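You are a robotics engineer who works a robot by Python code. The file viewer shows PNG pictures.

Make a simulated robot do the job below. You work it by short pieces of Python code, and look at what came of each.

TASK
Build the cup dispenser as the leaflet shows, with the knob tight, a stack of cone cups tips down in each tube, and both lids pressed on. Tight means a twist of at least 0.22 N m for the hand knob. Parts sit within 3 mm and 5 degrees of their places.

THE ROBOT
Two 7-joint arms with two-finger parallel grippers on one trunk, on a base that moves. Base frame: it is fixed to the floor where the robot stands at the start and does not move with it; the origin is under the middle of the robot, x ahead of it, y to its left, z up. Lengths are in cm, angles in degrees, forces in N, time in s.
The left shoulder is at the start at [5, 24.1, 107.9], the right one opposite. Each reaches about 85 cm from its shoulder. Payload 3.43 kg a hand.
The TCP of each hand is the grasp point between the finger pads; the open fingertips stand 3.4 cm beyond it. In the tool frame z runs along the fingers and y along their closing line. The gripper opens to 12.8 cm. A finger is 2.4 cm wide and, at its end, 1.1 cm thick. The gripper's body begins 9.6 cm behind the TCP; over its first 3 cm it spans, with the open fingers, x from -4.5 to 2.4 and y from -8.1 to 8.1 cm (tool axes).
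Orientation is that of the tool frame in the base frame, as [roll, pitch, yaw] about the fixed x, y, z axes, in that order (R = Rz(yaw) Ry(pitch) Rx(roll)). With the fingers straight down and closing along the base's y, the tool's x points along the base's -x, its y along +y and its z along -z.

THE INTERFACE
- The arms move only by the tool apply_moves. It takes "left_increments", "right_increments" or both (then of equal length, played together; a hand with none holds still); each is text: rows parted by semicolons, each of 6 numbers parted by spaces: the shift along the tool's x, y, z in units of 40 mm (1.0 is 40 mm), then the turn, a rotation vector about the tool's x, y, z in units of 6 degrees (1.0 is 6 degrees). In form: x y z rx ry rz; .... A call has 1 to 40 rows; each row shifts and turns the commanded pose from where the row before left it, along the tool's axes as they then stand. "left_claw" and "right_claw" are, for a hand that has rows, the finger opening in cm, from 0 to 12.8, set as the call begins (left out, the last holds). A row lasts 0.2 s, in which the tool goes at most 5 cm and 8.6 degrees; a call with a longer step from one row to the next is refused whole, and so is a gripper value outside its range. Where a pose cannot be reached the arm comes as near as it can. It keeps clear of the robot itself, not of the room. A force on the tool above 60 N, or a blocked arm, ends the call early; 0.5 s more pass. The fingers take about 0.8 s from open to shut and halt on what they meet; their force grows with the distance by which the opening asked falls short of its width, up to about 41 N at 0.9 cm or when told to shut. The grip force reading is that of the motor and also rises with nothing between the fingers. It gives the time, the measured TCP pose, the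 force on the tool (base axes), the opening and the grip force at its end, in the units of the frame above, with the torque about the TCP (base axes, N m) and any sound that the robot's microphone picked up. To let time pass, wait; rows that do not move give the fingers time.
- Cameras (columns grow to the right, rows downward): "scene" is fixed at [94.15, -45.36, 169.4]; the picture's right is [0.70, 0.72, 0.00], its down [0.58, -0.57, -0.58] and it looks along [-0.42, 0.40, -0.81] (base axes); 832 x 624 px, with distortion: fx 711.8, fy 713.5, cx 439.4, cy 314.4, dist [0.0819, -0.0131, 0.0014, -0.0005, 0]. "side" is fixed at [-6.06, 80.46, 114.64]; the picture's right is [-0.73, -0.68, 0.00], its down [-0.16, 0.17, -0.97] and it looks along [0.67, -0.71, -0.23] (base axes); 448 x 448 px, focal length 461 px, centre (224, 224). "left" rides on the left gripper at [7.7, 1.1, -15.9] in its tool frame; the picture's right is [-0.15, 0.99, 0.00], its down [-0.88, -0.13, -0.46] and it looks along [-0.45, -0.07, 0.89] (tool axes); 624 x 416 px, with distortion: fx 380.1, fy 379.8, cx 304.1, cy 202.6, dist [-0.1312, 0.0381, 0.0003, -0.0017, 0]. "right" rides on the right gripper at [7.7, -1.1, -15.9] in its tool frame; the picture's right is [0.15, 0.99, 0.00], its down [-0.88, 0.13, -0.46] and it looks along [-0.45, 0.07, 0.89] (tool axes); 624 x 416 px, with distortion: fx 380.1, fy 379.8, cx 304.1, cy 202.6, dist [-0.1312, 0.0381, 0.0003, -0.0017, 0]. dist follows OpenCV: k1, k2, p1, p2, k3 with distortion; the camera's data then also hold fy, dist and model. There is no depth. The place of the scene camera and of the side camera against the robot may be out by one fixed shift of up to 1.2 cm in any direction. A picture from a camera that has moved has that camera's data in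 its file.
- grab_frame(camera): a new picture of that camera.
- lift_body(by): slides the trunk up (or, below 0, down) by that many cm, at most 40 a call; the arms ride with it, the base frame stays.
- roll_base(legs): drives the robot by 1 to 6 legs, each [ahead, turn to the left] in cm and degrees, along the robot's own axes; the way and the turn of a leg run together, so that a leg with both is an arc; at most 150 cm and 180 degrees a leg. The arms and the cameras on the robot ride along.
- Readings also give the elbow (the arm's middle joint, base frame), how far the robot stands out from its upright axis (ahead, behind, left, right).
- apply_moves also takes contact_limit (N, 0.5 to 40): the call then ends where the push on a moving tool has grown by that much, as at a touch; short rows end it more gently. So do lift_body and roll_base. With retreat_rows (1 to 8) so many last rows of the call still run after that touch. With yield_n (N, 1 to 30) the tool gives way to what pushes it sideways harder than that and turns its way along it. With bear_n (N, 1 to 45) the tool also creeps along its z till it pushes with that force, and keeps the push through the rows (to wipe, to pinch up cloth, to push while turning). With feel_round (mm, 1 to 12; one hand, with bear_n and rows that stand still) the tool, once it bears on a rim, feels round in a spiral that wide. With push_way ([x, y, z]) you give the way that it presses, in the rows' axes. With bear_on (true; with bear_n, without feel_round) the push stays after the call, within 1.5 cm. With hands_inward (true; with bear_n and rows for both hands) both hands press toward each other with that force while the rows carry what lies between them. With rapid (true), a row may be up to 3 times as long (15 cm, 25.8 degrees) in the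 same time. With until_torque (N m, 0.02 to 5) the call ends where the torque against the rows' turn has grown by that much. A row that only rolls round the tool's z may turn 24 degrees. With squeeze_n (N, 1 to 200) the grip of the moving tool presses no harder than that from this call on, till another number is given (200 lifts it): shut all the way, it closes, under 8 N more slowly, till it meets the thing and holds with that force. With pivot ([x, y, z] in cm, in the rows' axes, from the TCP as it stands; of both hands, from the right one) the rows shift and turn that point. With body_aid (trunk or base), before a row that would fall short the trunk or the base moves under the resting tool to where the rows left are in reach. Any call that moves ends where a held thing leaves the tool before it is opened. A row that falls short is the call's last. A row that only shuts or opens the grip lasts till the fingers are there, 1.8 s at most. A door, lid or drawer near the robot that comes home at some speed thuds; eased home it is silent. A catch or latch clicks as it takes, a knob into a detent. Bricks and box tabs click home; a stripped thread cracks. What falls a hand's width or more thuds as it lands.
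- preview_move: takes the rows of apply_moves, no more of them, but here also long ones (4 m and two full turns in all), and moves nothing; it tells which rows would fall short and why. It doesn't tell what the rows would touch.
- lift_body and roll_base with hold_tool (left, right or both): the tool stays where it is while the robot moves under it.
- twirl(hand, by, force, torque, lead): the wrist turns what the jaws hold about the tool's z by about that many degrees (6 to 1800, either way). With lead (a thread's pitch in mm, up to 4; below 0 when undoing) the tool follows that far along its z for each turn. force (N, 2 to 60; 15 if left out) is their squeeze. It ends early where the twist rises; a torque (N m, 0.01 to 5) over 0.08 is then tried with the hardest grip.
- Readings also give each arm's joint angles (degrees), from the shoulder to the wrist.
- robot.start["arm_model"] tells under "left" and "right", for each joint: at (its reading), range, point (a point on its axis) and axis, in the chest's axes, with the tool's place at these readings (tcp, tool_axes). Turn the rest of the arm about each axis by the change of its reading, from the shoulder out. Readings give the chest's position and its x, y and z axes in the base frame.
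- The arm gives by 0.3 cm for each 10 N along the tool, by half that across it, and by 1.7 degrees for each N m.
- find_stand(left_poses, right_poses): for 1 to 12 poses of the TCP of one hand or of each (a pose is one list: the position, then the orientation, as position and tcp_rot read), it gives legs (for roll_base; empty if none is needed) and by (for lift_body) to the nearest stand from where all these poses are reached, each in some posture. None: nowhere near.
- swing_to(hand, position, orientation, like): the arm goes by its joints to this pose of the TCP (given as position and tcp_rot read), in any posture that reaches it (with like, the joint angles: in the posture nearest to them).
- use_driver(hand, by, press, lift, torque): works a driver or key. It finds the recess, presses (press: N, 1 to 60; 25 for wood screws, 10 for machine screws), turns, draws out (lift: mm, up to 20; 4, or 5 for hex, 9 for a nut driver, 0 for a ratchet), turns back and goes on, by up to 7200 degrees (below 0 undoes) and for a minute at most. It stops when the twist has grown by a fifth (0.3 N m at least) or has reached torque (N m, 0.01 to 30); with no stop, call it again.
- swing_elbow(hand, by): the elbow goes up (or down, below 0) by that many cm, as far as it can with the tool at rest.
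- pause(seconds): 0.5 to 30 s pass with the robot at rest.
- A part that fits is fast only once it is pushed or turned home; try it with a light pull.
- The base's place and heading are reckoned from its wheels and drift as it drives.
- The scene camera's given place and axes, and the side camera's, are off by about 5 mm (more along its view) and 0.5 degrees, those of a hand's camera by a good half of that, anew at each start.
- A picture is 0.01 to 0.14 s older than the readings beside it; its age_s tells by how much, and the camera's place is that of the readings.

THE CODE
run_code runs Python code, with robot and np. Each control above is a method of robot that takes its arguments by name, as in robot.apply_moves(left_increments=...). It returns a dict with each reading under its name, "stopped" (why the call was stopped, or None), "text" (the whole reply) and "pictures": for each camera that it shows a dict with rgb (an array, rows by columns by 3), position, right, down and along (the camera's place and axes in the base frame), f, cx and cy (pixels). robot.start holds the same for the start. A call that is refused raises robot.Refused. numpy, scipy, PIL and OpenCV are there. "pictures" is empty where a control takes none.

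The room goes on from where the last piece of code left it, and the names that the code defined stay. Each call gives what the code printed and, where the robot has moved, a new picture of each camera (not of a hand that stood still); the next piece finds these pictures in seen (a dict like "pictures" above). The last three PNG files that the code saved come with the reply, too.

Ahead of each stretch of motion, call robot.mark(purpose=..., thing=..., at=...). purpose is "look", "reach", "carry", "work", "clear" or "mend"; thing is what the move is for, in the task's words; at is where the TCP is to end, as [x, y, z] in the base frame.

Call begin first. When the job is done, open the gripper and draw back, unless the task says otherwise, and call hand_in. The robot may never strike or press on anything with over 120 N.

Request:
begin()

```text
The code runs in /workdir/runs/start0.
time_s: 0.0
left_position: [43.07, 8.96, 111.9]
left_tcp_rot: [180.0, -0.1, -180.0]
left_wrist_force: [0.3, -0.1, -0.1]
left_ft_torque: [0.0, 0.0, -0.01]
left_finger_gap: 12.81
left_gripper_force: 0.0
left_joint angles: [118.7, 20.5, -79.0, 79.5, -65.3, 114.1, -113.0]
left_elbow: [31.06, 33.34, 122.57]
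right_position: [30.08, -22.02, 105.1]
right_tcp_rot: [179.8, 0.0, -180.0]
right_wrist_force: [0.4, 0.0, 0.4]
right_ft_torque: [-0.01, 0.02, 0.01]
right_finger_gap: 12.8
right_gripper_force: 0.1
right_joint angles: [-12.0, 134.0, 44.7, 123.0, -40.4, 85.4, -126.5]
right_elbow: [11.11, -45.52, 129.61]
trunk travel left (down, up): [-25.0, 15.1]
robot x, y, heading: [-0.37, -0.05, -0.2]
stands out: [47.6, 28.0, 39.9, 52.5]
chest position: [0.04, -0.07, 107.89]
chest axes: [[1.0, 0.0, 0.0], [0.0, 1.0, 0.0], [0.0, 0.0, 1.0]]
at 0 s; pictures: scene, right, left, side
```

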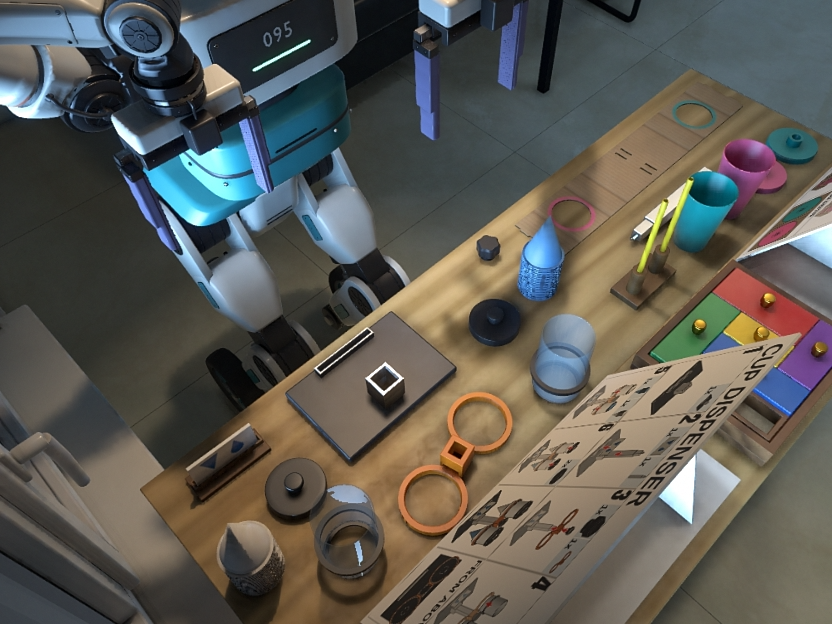

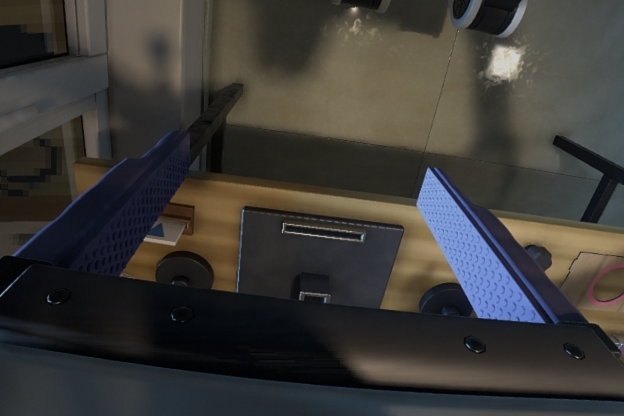

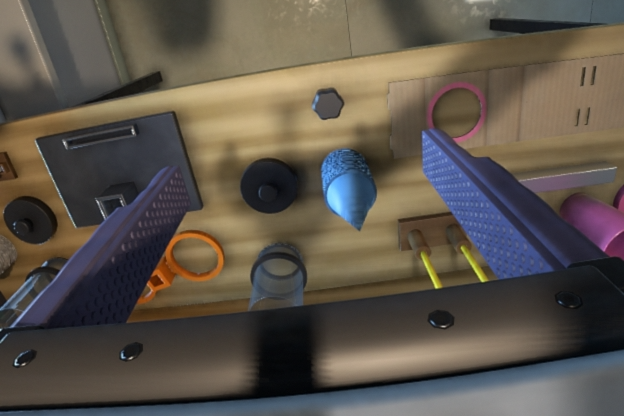

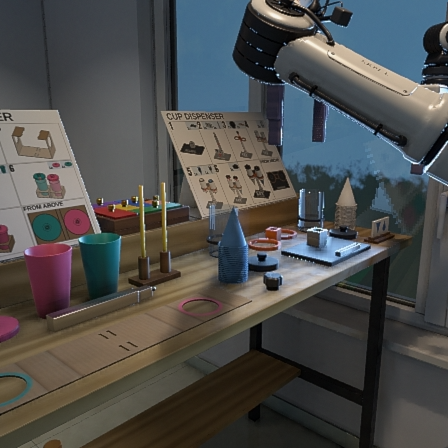

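```python
import cv2, os
from PIL import Image
print(os.getcwd())
S=robot.start
print(S.keys())
P0=S['pictures']
for k,v in P0.items():
    print(k,{a:(b if a!='rgb' else b.shape) for a,b in v.items()})
    Image.fromarray(v['rgb']).save(f'start_{k}.png')
def crop(img,x0,y0,x1,y1,s,name,gam=1.0,rot=0):
    c=img[y0:y1,x0:x1]
    c=cv2.resize(c,None,fx=s,fy=s,interpolation=cv2.INTER_CUBIC)
    c=(255*(c/255.)**gam).astype(np.uint8)
    if rot: c=np.rot90(c,rot)
    Image.fromarray(c).save(name)
crop(P0['scene']['rgb'],350,320,832,624,3,'a.png',0.7)
crop(P0['side']['rgb'],150,100,310,230,8,'b.png',0.7)
print(S['arm_model'])
```

```text
/workdir/runs/start0
dict_keys(['stopped', 'text', 'time_s', 'left_position', 'left_tcp_rot', 'left_wrist_force', 'left_ft_torque', 'left_finger_gap', 'left_gripper_force', 'left_joint angles', 'left_elbow', 'right_position', 'right_tcp_rot', 'right_wrist_force', 'right_ft_torque', 'right_finger_gap', 'right_gripper_force', 'right_joint angles', 'right_elbow', 'trunk travel left (down, up)', 'robot x, y, heading', 'stands out', 'chest position', 'chest axes', 'pictures', 'arm_model'])
scene {'position': array([ 94.15, -45.36, 169.4 ]), 'right': array([0.6974, 0.7167, 0.    ]), 'down': array([ 0.5837, -0.568 , -0.5802]), 'along': array([-0.4158,  0.4046, -0.8145]), 'f': 711.8, 'cx': 439.4, 'cy': 314.4, 'fy': 713.5, 'dist': array([ 0.0819, -0.0131,  0.0014, -0.0005,  0.    ]), 'model': 'radial', 'age_s': 0.032, 'rgb': (624, 832, 3)}
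right {'position': array([ 22.33, -23.08, 121.36]), 'right': array([-0.1453,  0.9894,  0.0011]), 'down': array([0.8797, 0.1287, 0.4578]), 'along': array([ 0.4528,  0.0675, -0.8891]), 'f': 380.1, 'cx': 304.1, 'cy': 202.6, 'fy': 379.8, 'dist': array([-0.1312,  0.0381,  0.0003, -0.0017,  0.    ]), 'model': 'radial', 'age_s': 0.026, 'rgb': (416, 624, 3)}
left {'position': array([ 35.33,  10.19, 127.85]), 'right': array([ 1.443e-01,  9.895e-01, -8.000e-04]), 'down': array([ 0.8804, -0.128 ,  0.4565]), 'along': array([ 0.4516, -0.0666, -0.8898]), 'f': 380.1, 'cx': 304.1, 'cy': 202.6, 'fy': 379.8, 'dist': array([-0.1312,  0.0381,  0.0003, -0.0017,  0.    ]), 'model': 'radial', 'age_s': 0.027, 'rgb': (416, 624, 3)}
side {'position': array([ -6.06,  80.46, 114.64]), 'right': array([-0.7295, -0.684 ,  0.    ]), 'down': array([-0.1595,  0.1701, -0.9724]), 'along': array([ 0.6651, -0.7094, -0.2332]), 'f': 461.0, 'cx': 224.0, 'cy': 224.0, 'age_s': 0.047, 'rgb': (448, 448, 3)}
{'left': {'at': [118.75, 20.53, -79.04, 79.46, -65.27, 114.1, -113.0], 'range': [[-66.0, 170.0], [-23.0, 147.0], [-147.0, 147.0], [2.0, 144.0], [-164.0, 164.0], [-115.0, 115.0], [-172.0, 172.0]], 'point': [[5.0, 17.67, 0.0], [5.0, 24.11, 0.0], [12.64, 27.38, 4.19], [30.87, 33.15, 14.63], [35.84, 26.11, 19.32], [43.12, 8.98, 27.66], [43.13, 8.98, 22.16]], 'axis': [[0.0, -1.0, 0.0], [-0.481, 0.0, 0.8767], [-0.8211, -0.3507, -0.4504], [0.5307, -0.1781, -0.8287], [-0.357, 0.8397, -0.4091], [0.9202, 0.3914, 0.0004], [-0.0007, 0.0006, 1.0]], 'slides': [False, False, False, False, False, False, False], 'tcp': [43.14, 8.97, 4.06], 'tool_axes': [[-1.0, -0.0008, -0.0007], [-0.0008, 1.0, -0.0006], [0.0007, -0.0006, -1.0]]}, 'right': {'at': [-11.99, 134.02, 44.66, 122.95, -40.39, 85.39, -126.52], 'range': [[-66.0, 170.0], [-23.0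, 147.0], [-147.0, 147.0], [2.0, 144.0], [-164.0, 164.0], [-115.0, 115.0], [-172.0, 172.0]], 'point': [[5.0, -17.68, 0.0], [5.0, -24.12, 0.0], [6.34, -30.8, 6.32], [11.08, -45.43, 21.76], [17.89, -38.42, 22.53], [29.99, -22.08, 20.92], [30.0, -22.07, 15.42]], 'axis': [[0.0, -1.0, 0.0], [-0.9782, 0.0, 0.2078], [0.1444, -0.7191, 0.6797], [-0.5813, 0.4942, 0.6464], [0.5934, 0.801, -0.0788], [-0.8035, 0.5953, 0.0005], [0.0006, 0.0016, -1.0]], 'slides': [False, False, False, False, False, False, False], 'tcp': [30.01, -22.04, -2.68], 'tool_axes': [[-1.0, 0.0002, -0.0006], [0.0002, 1.0, 0.0016], [0.0006, 0.0016, -1.0]]}}
at 0 s; pictures: start_side.png, a.png, b.png
```

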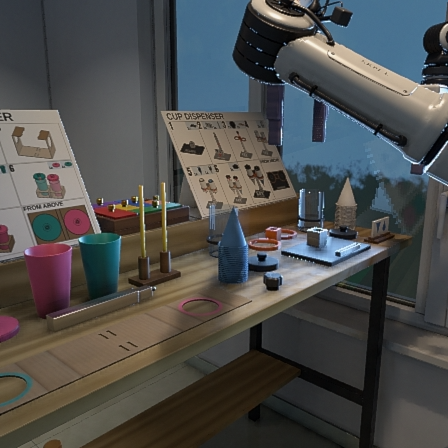

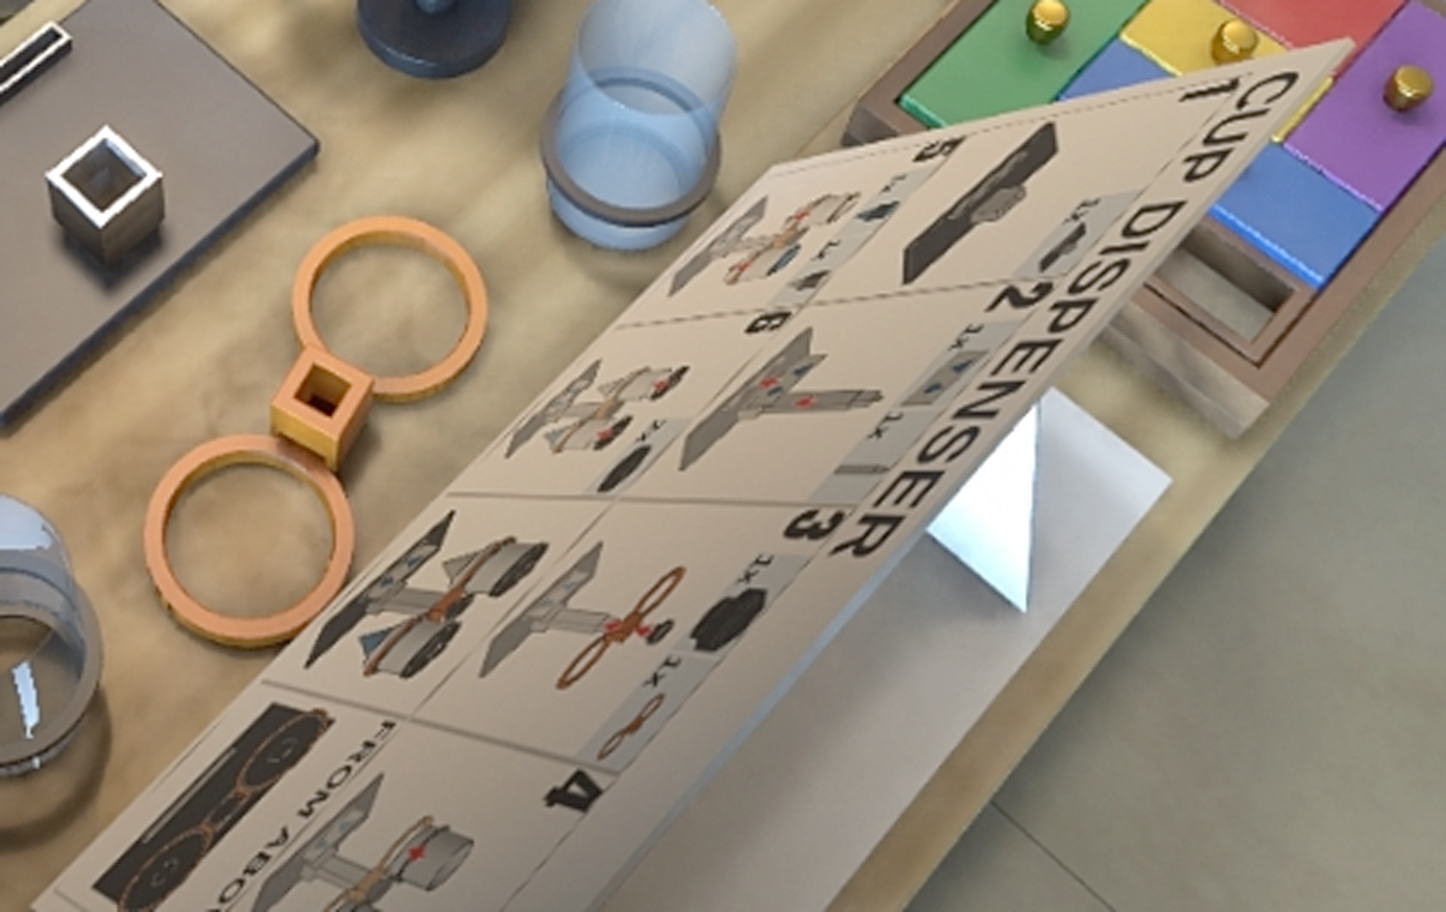

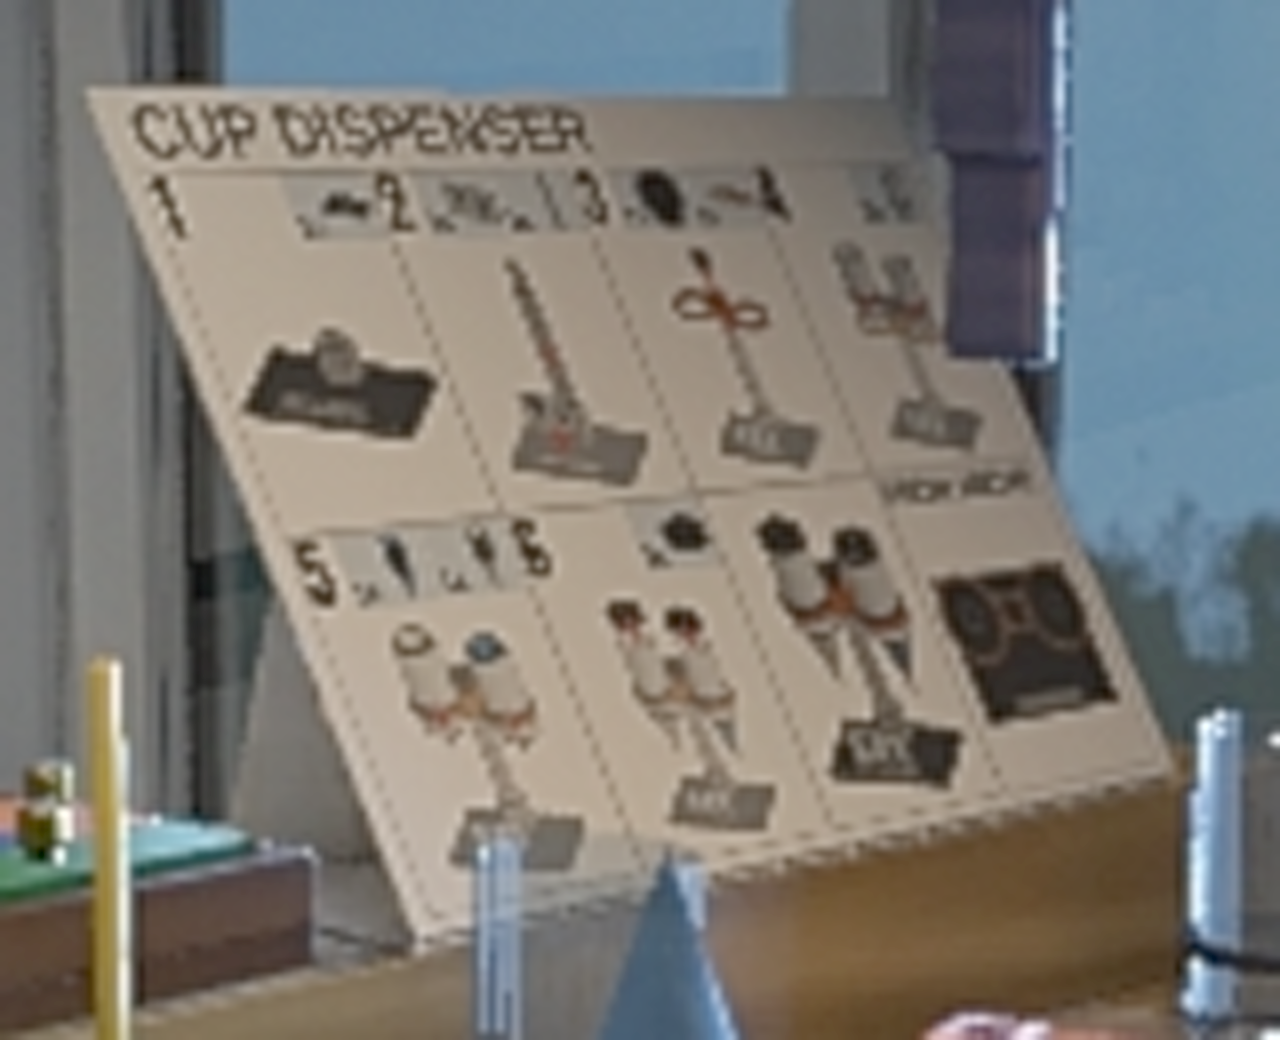

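```python
from scipy.spatial.transform import Rotation as Rot
def Kof(c):
    return np.array([[c['f'],0,c['cx']],[0,c.get('fy',c['f']),c['cy']],[0,0,1.]]), np.array(c.get('dist',np.zeros(5)),float)
def Rc(c): return np.array([c['right'],c['down'],c['along']],float)
def ray(c,uv):
    K,d=Kof(c)
    p=cv2.undistortPointsIter(np.array(uv,float).reshape(-1,1,2),K,d,None,None,(cv2.TERM_CRITERIA_COUNT|cv2.TERM_CRITERIA_EPS,50,1e-9)).reshape(-1,2)
    v=np.c_[p,np.ones(len(p))]@Rc(c)
    v/=np.linalg.norm(v,axis=1,keepdims=True)
    return v if np.ndim(uv)>1 else v[0]
def proj(c,X):
    K,d=Kof(c)
    Xc=(np.array(X,float).reshape(-1,3)-c['position'])@Rc(c).T
    p,_=cv2.projectPoints(Xc,np.zeros(3),np.zeros(3),K,d)
    p=p.reshape(-1,2)
    return p if np.ndim(X)>1 else p[0]
def onz(c,uv,z):
    v=ray(c,uv); o=np.array(c['position'],float)
    if v.ndim==1: return o+v*(z-o[2])/v[2]
    return o+v*((z-o[2])/v[:,2])[:,None]
def tri(obs):
    A=np.zeros((3,3));b=np.zeros(3)
    for c,uv in obs:
        v=ray(c,uv);M=np.eye(3)-np.outer(v,v);A+=M;b+=M@np.array(c['position'],float)
    X=np.linalg.solve(A,b)
    return X.round(2),[ (proj(c,X)-uv).round(1).tolist() for c,uv in obs]
def zoom(img,x0,y0,x1,y1,s,name=None,gam=0.75,step=10):
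    c=img[y0:y1,x0:x1]
    c=cv2.resize(c,None,fx=s,fy=s,interpolation=cv2.INTER_CUBIC)
    c=np.ascontiguousarray((255*(c/255.)**gam).astype(np.uint8))
    for x in range((x0//step+1)*step,x1,step):
        X=int((x-x0+0.5)*s); cv2.line(c,(X,0),(X,8),(255,255,0),1)
        if x%(2*step)==0: cv2.putText(c,str(x),(X-14,22),0,0.42,(255,255,0),1)
    for y in range((y0//step+1)*step,y1,step):
        Y=int((y-y0+0.5)*s); cv2.line(c,(0,Y),(8,Y),(255,255,0),1)
        if y%(2*step)==0: cv2.putText(c,str(y),(10,Y+4),0,0.42,(255,255,0),1)
    if name: Image.fromarray(c).save(name)
    return c
sc=P0['scene'];sd=P0['side'];L0=P0['left'];R0=P0['right']
# leaflet corners
TL=tri([(sc,(800,334)),(sd,(160.5,110.5))]);BL=tri([(sc,(607,375)),(sd,(201.5,218))]);print(TL,BL)
tl=TL[0];bl=BL[0]
br=onz(sd,(296.5,197),bl[2]);print(br)
ex=(br-bl);ey=(bl-tl)
W,H=1600,int(1600*np.linalg.norm(ey)/np.linalg.norm(ex))
u,v=np.meshgrid(np.linspace(-.03,1.03,W),np.linspace(-.03,1.03,H))
X=tl+u[...,None]*ex+v[...,None]*ey
p=proj(sc,X.reshape(-1,3)).reshape(H,W,2).astype(np.float32)
o=cv2.remap(sc['rgb'],p[...,0],p[...,1],cv2.INTER_CUBIC)
Image.fromarray((255*(o/255.)**0.6).astype(np.uint8)).save('a.png')
zoom(sc['rgb'],160,300,530,624,4,'b.png')
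zoom(sc['rgb'],440,160,740,420,5,'c.png')
```

```text
(array([ 90.42,   2.29, 115.68]), [[-6.6, 2.3], [-1.8, -1.2]]) (array([75.02,  2.85, 89.41]), [[-3.8, 0.3], [-1.8, -0.4]])
[ 74.06351798 -37.91581357  89.41      ]
at 0 s; pictures: a.png, b.png, c.png
```

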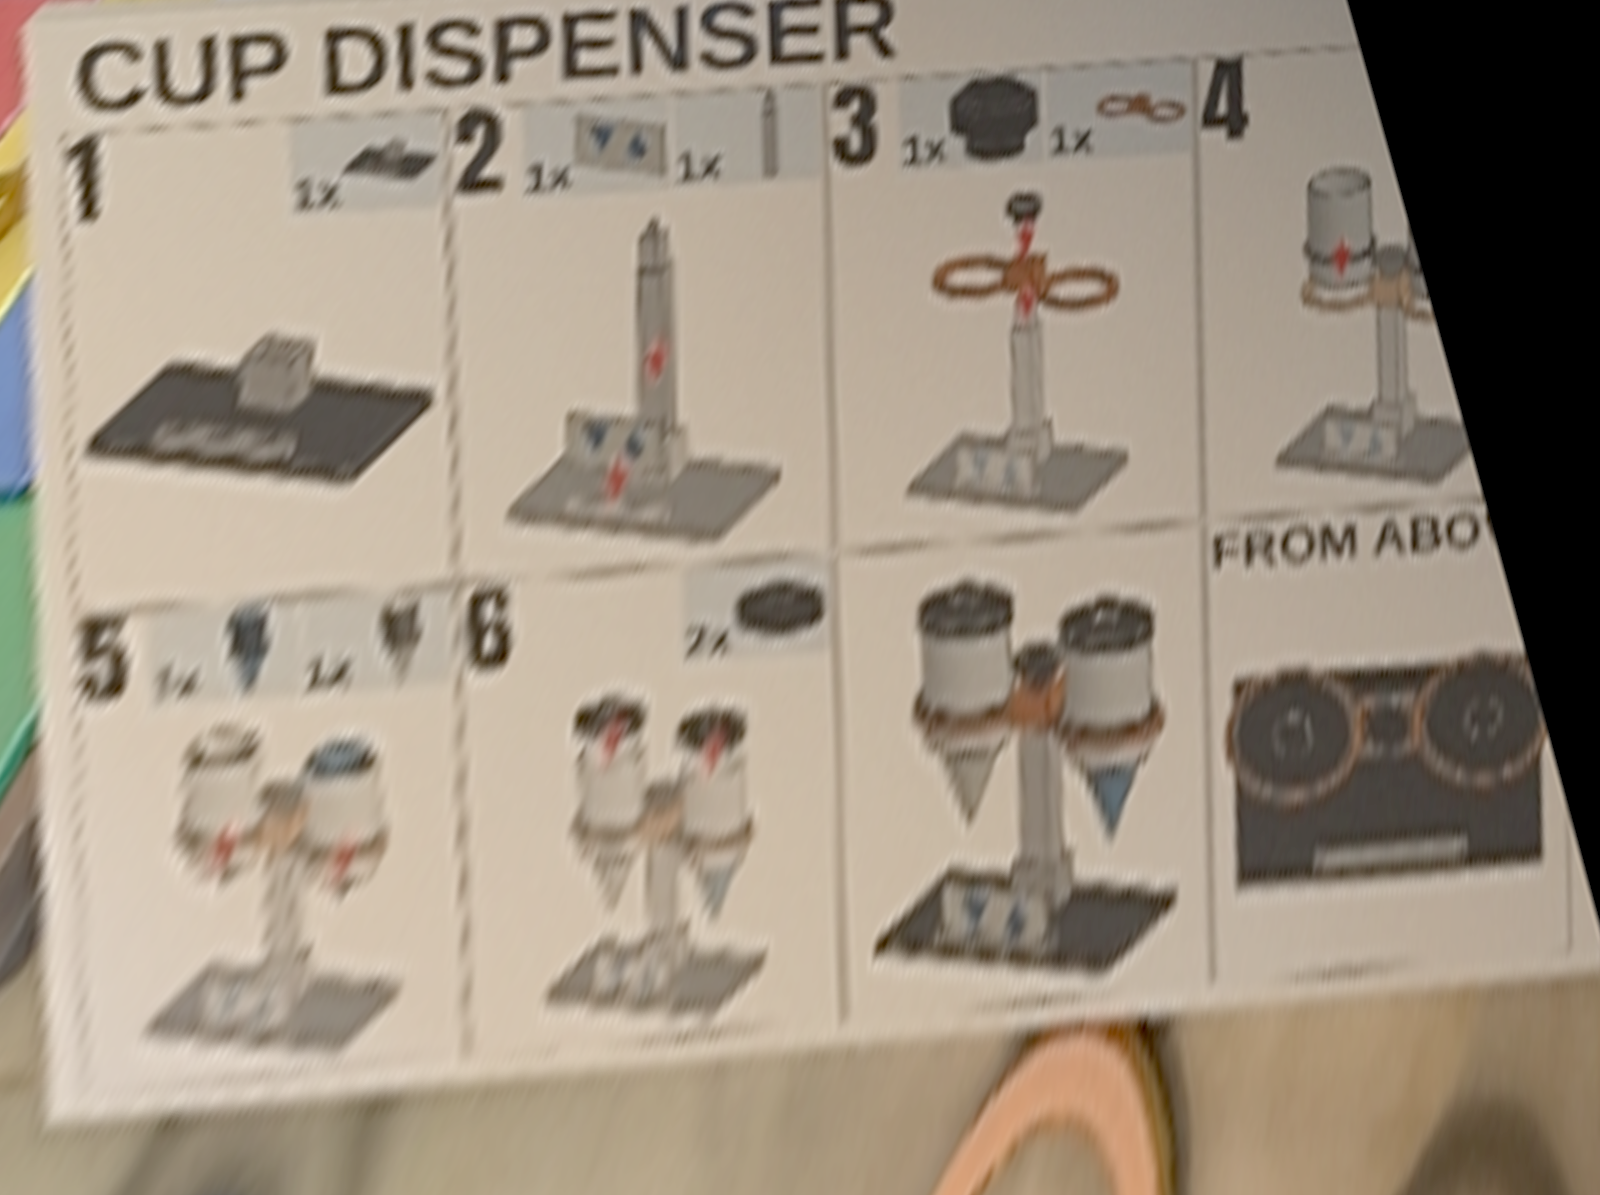

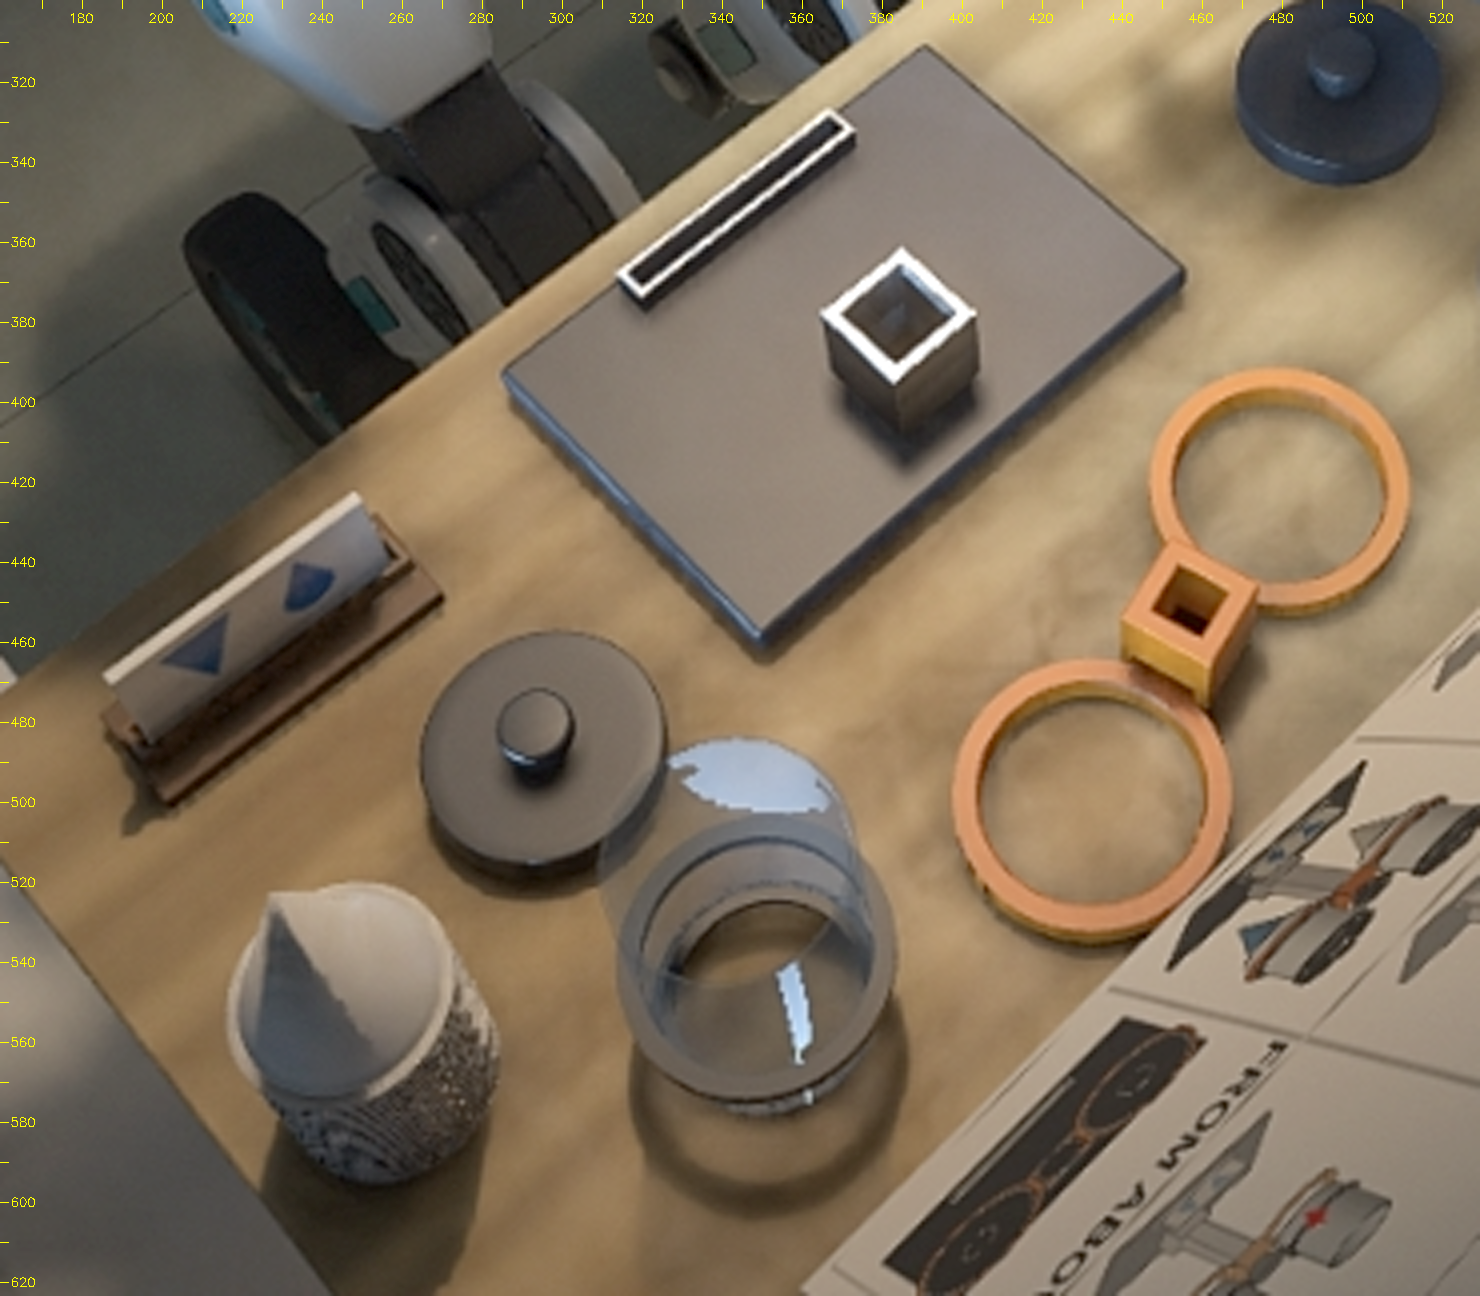

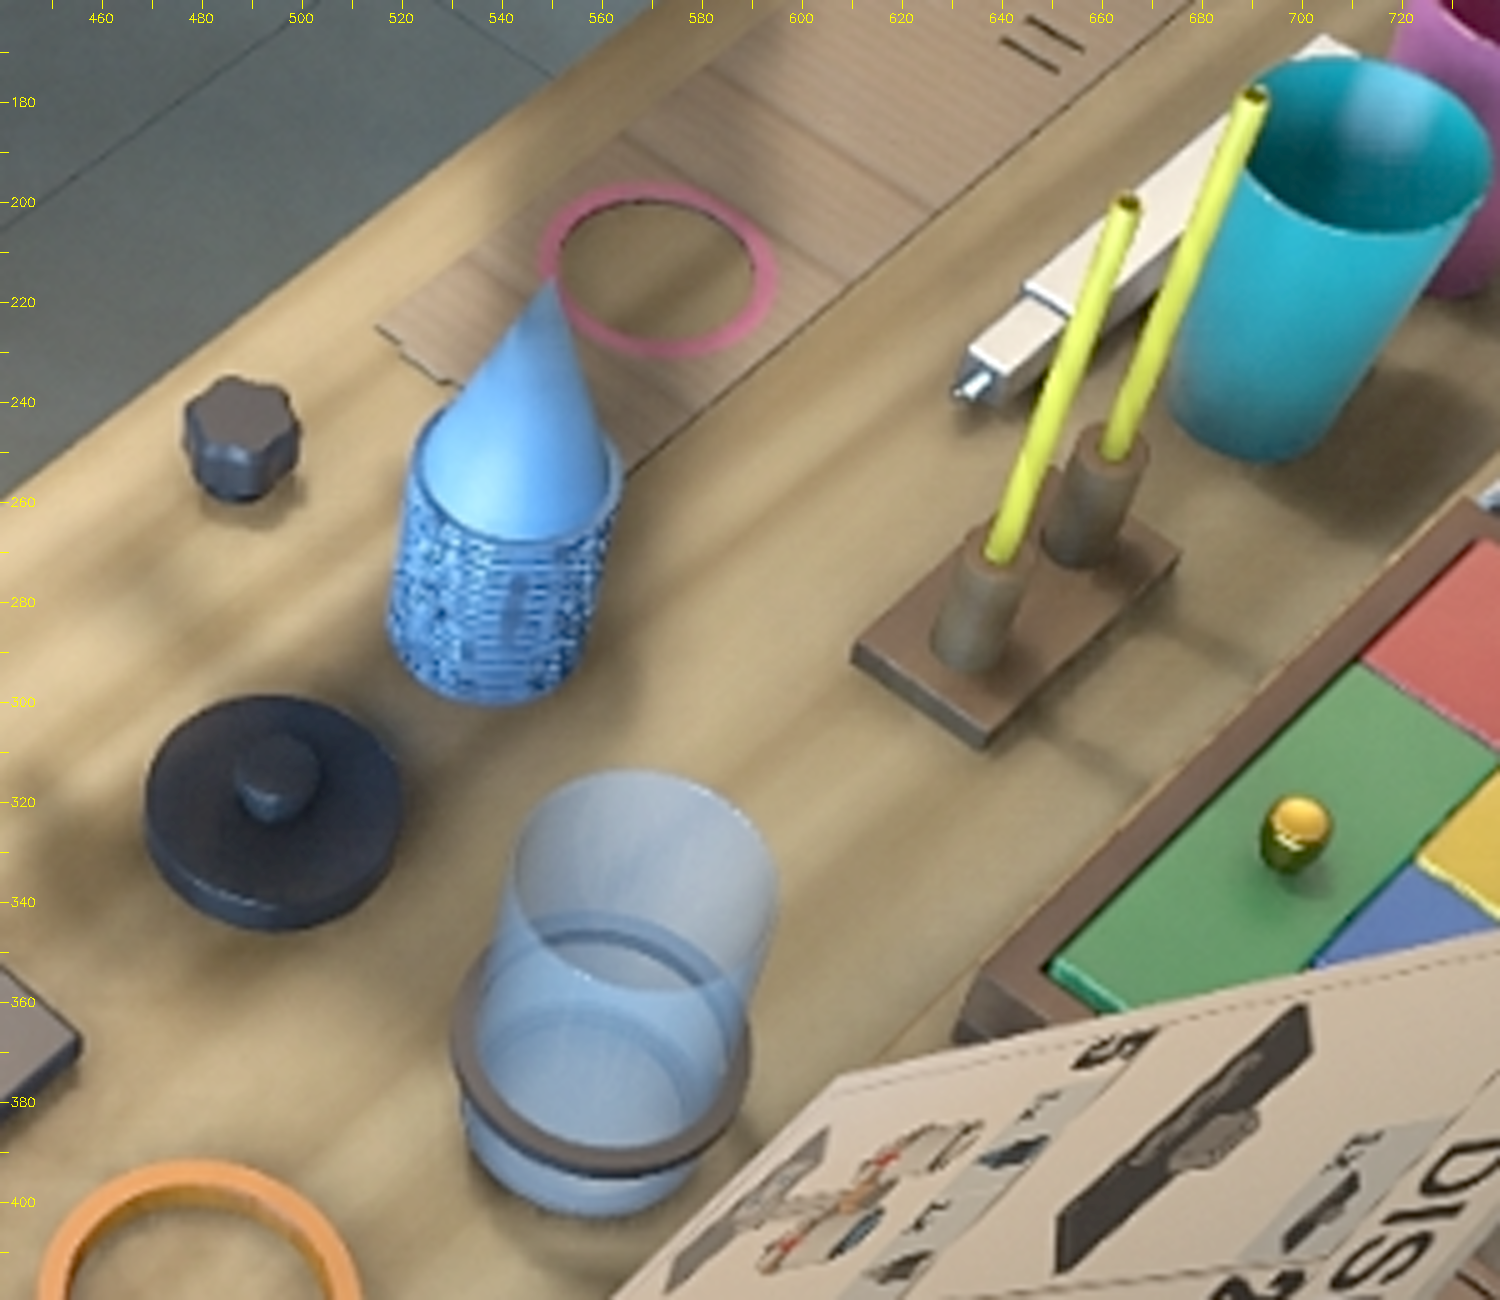

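```python
zoom(sd['rgb'],190,160,420,310,6,'a.png',0.6)
zoom(L0['rgb'],0,60,624,340,2.5,'b.png',0.7,step=20)
zoom(R0['rgb'],100,170,624,340,3,'c.png',0.6)
```

```text
at 0 s; pictures: a.png, b.png, c.png
```

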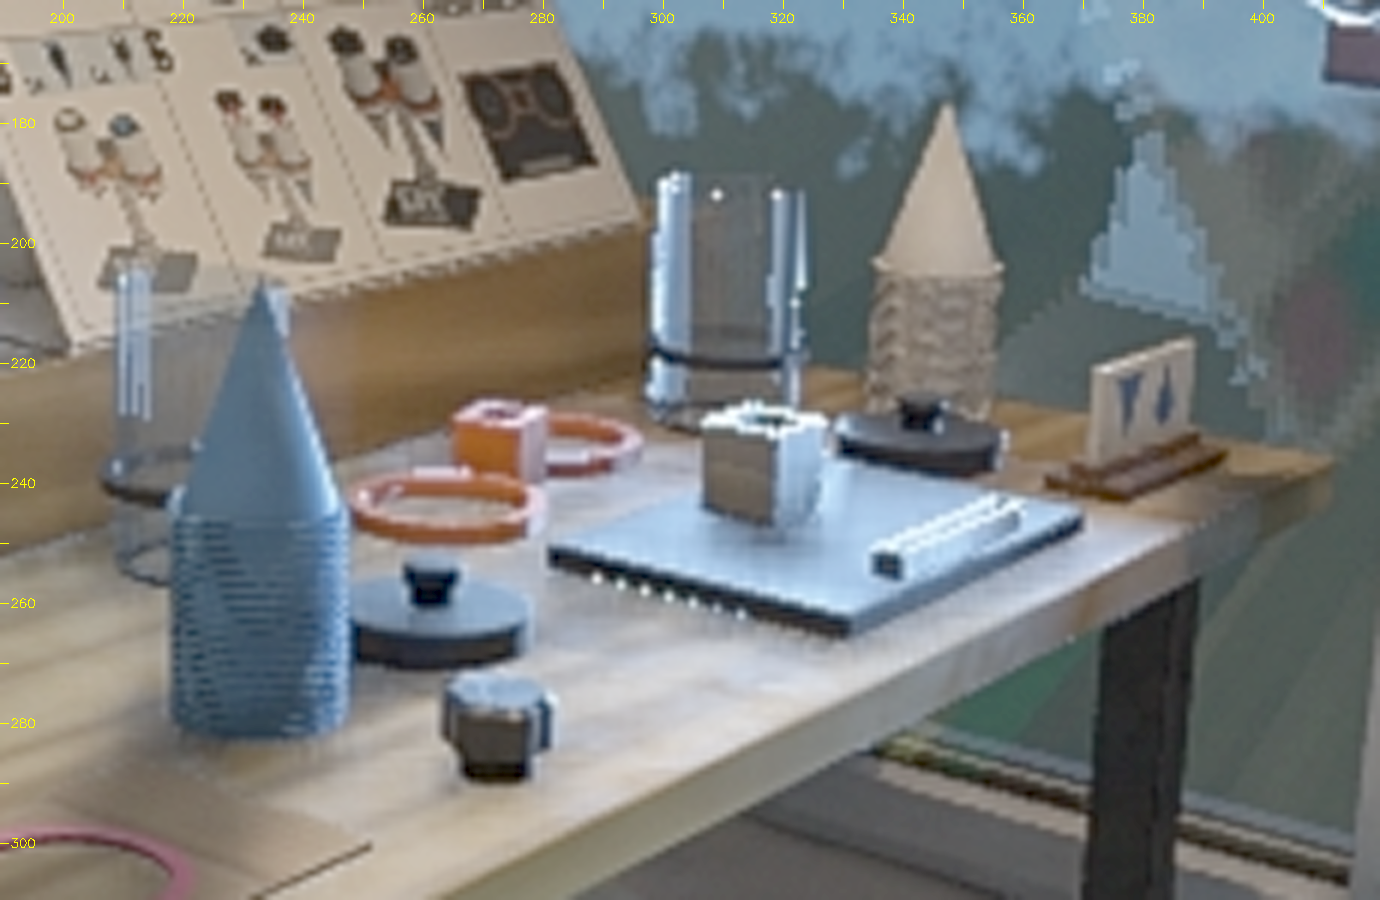

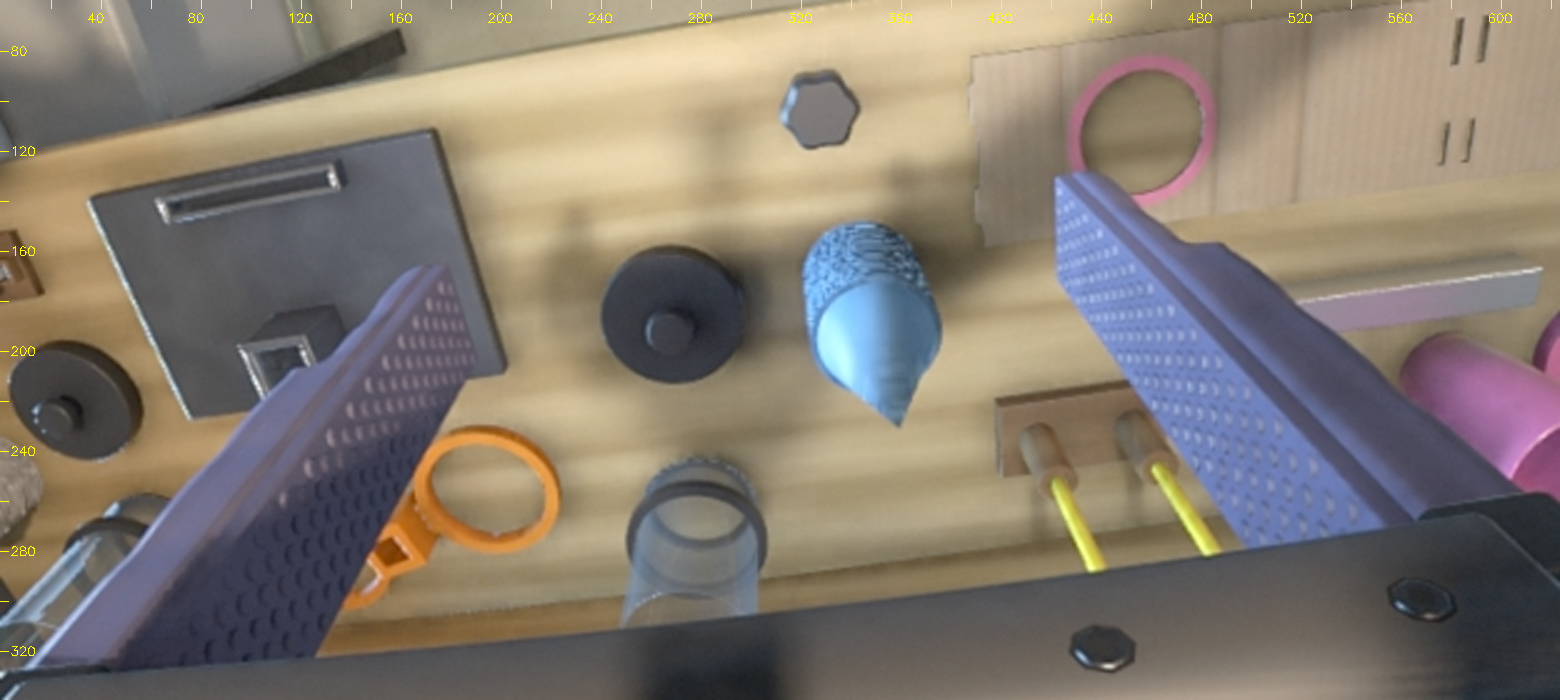

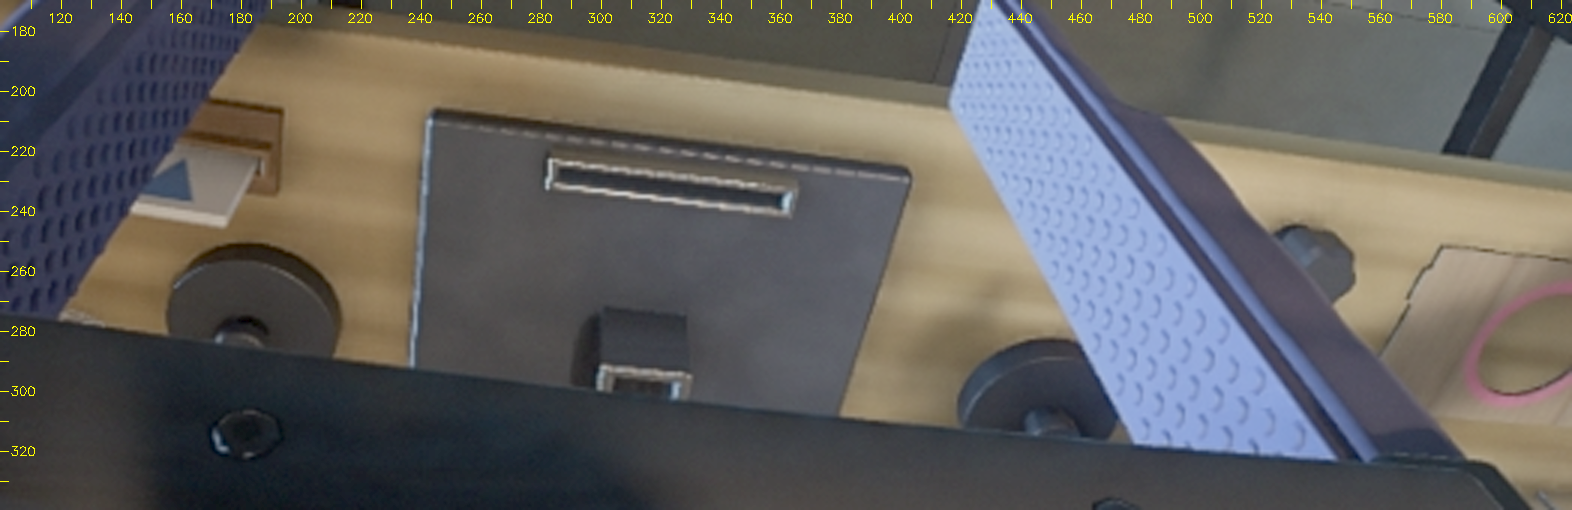

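```python
a=zoom(L0['rgb'],20,100,220,240,7,None,0.6)
Image.fromarray(a).save('a.png')
zoom(sd['rgb'],20,220,240,350,7,'b.png',0.6)
zoom(sc['rgb'],600,80,832,320,6,'c.png',0.8)
```

```text
at 0 s; pictures: a.png, b.png, c.png
```

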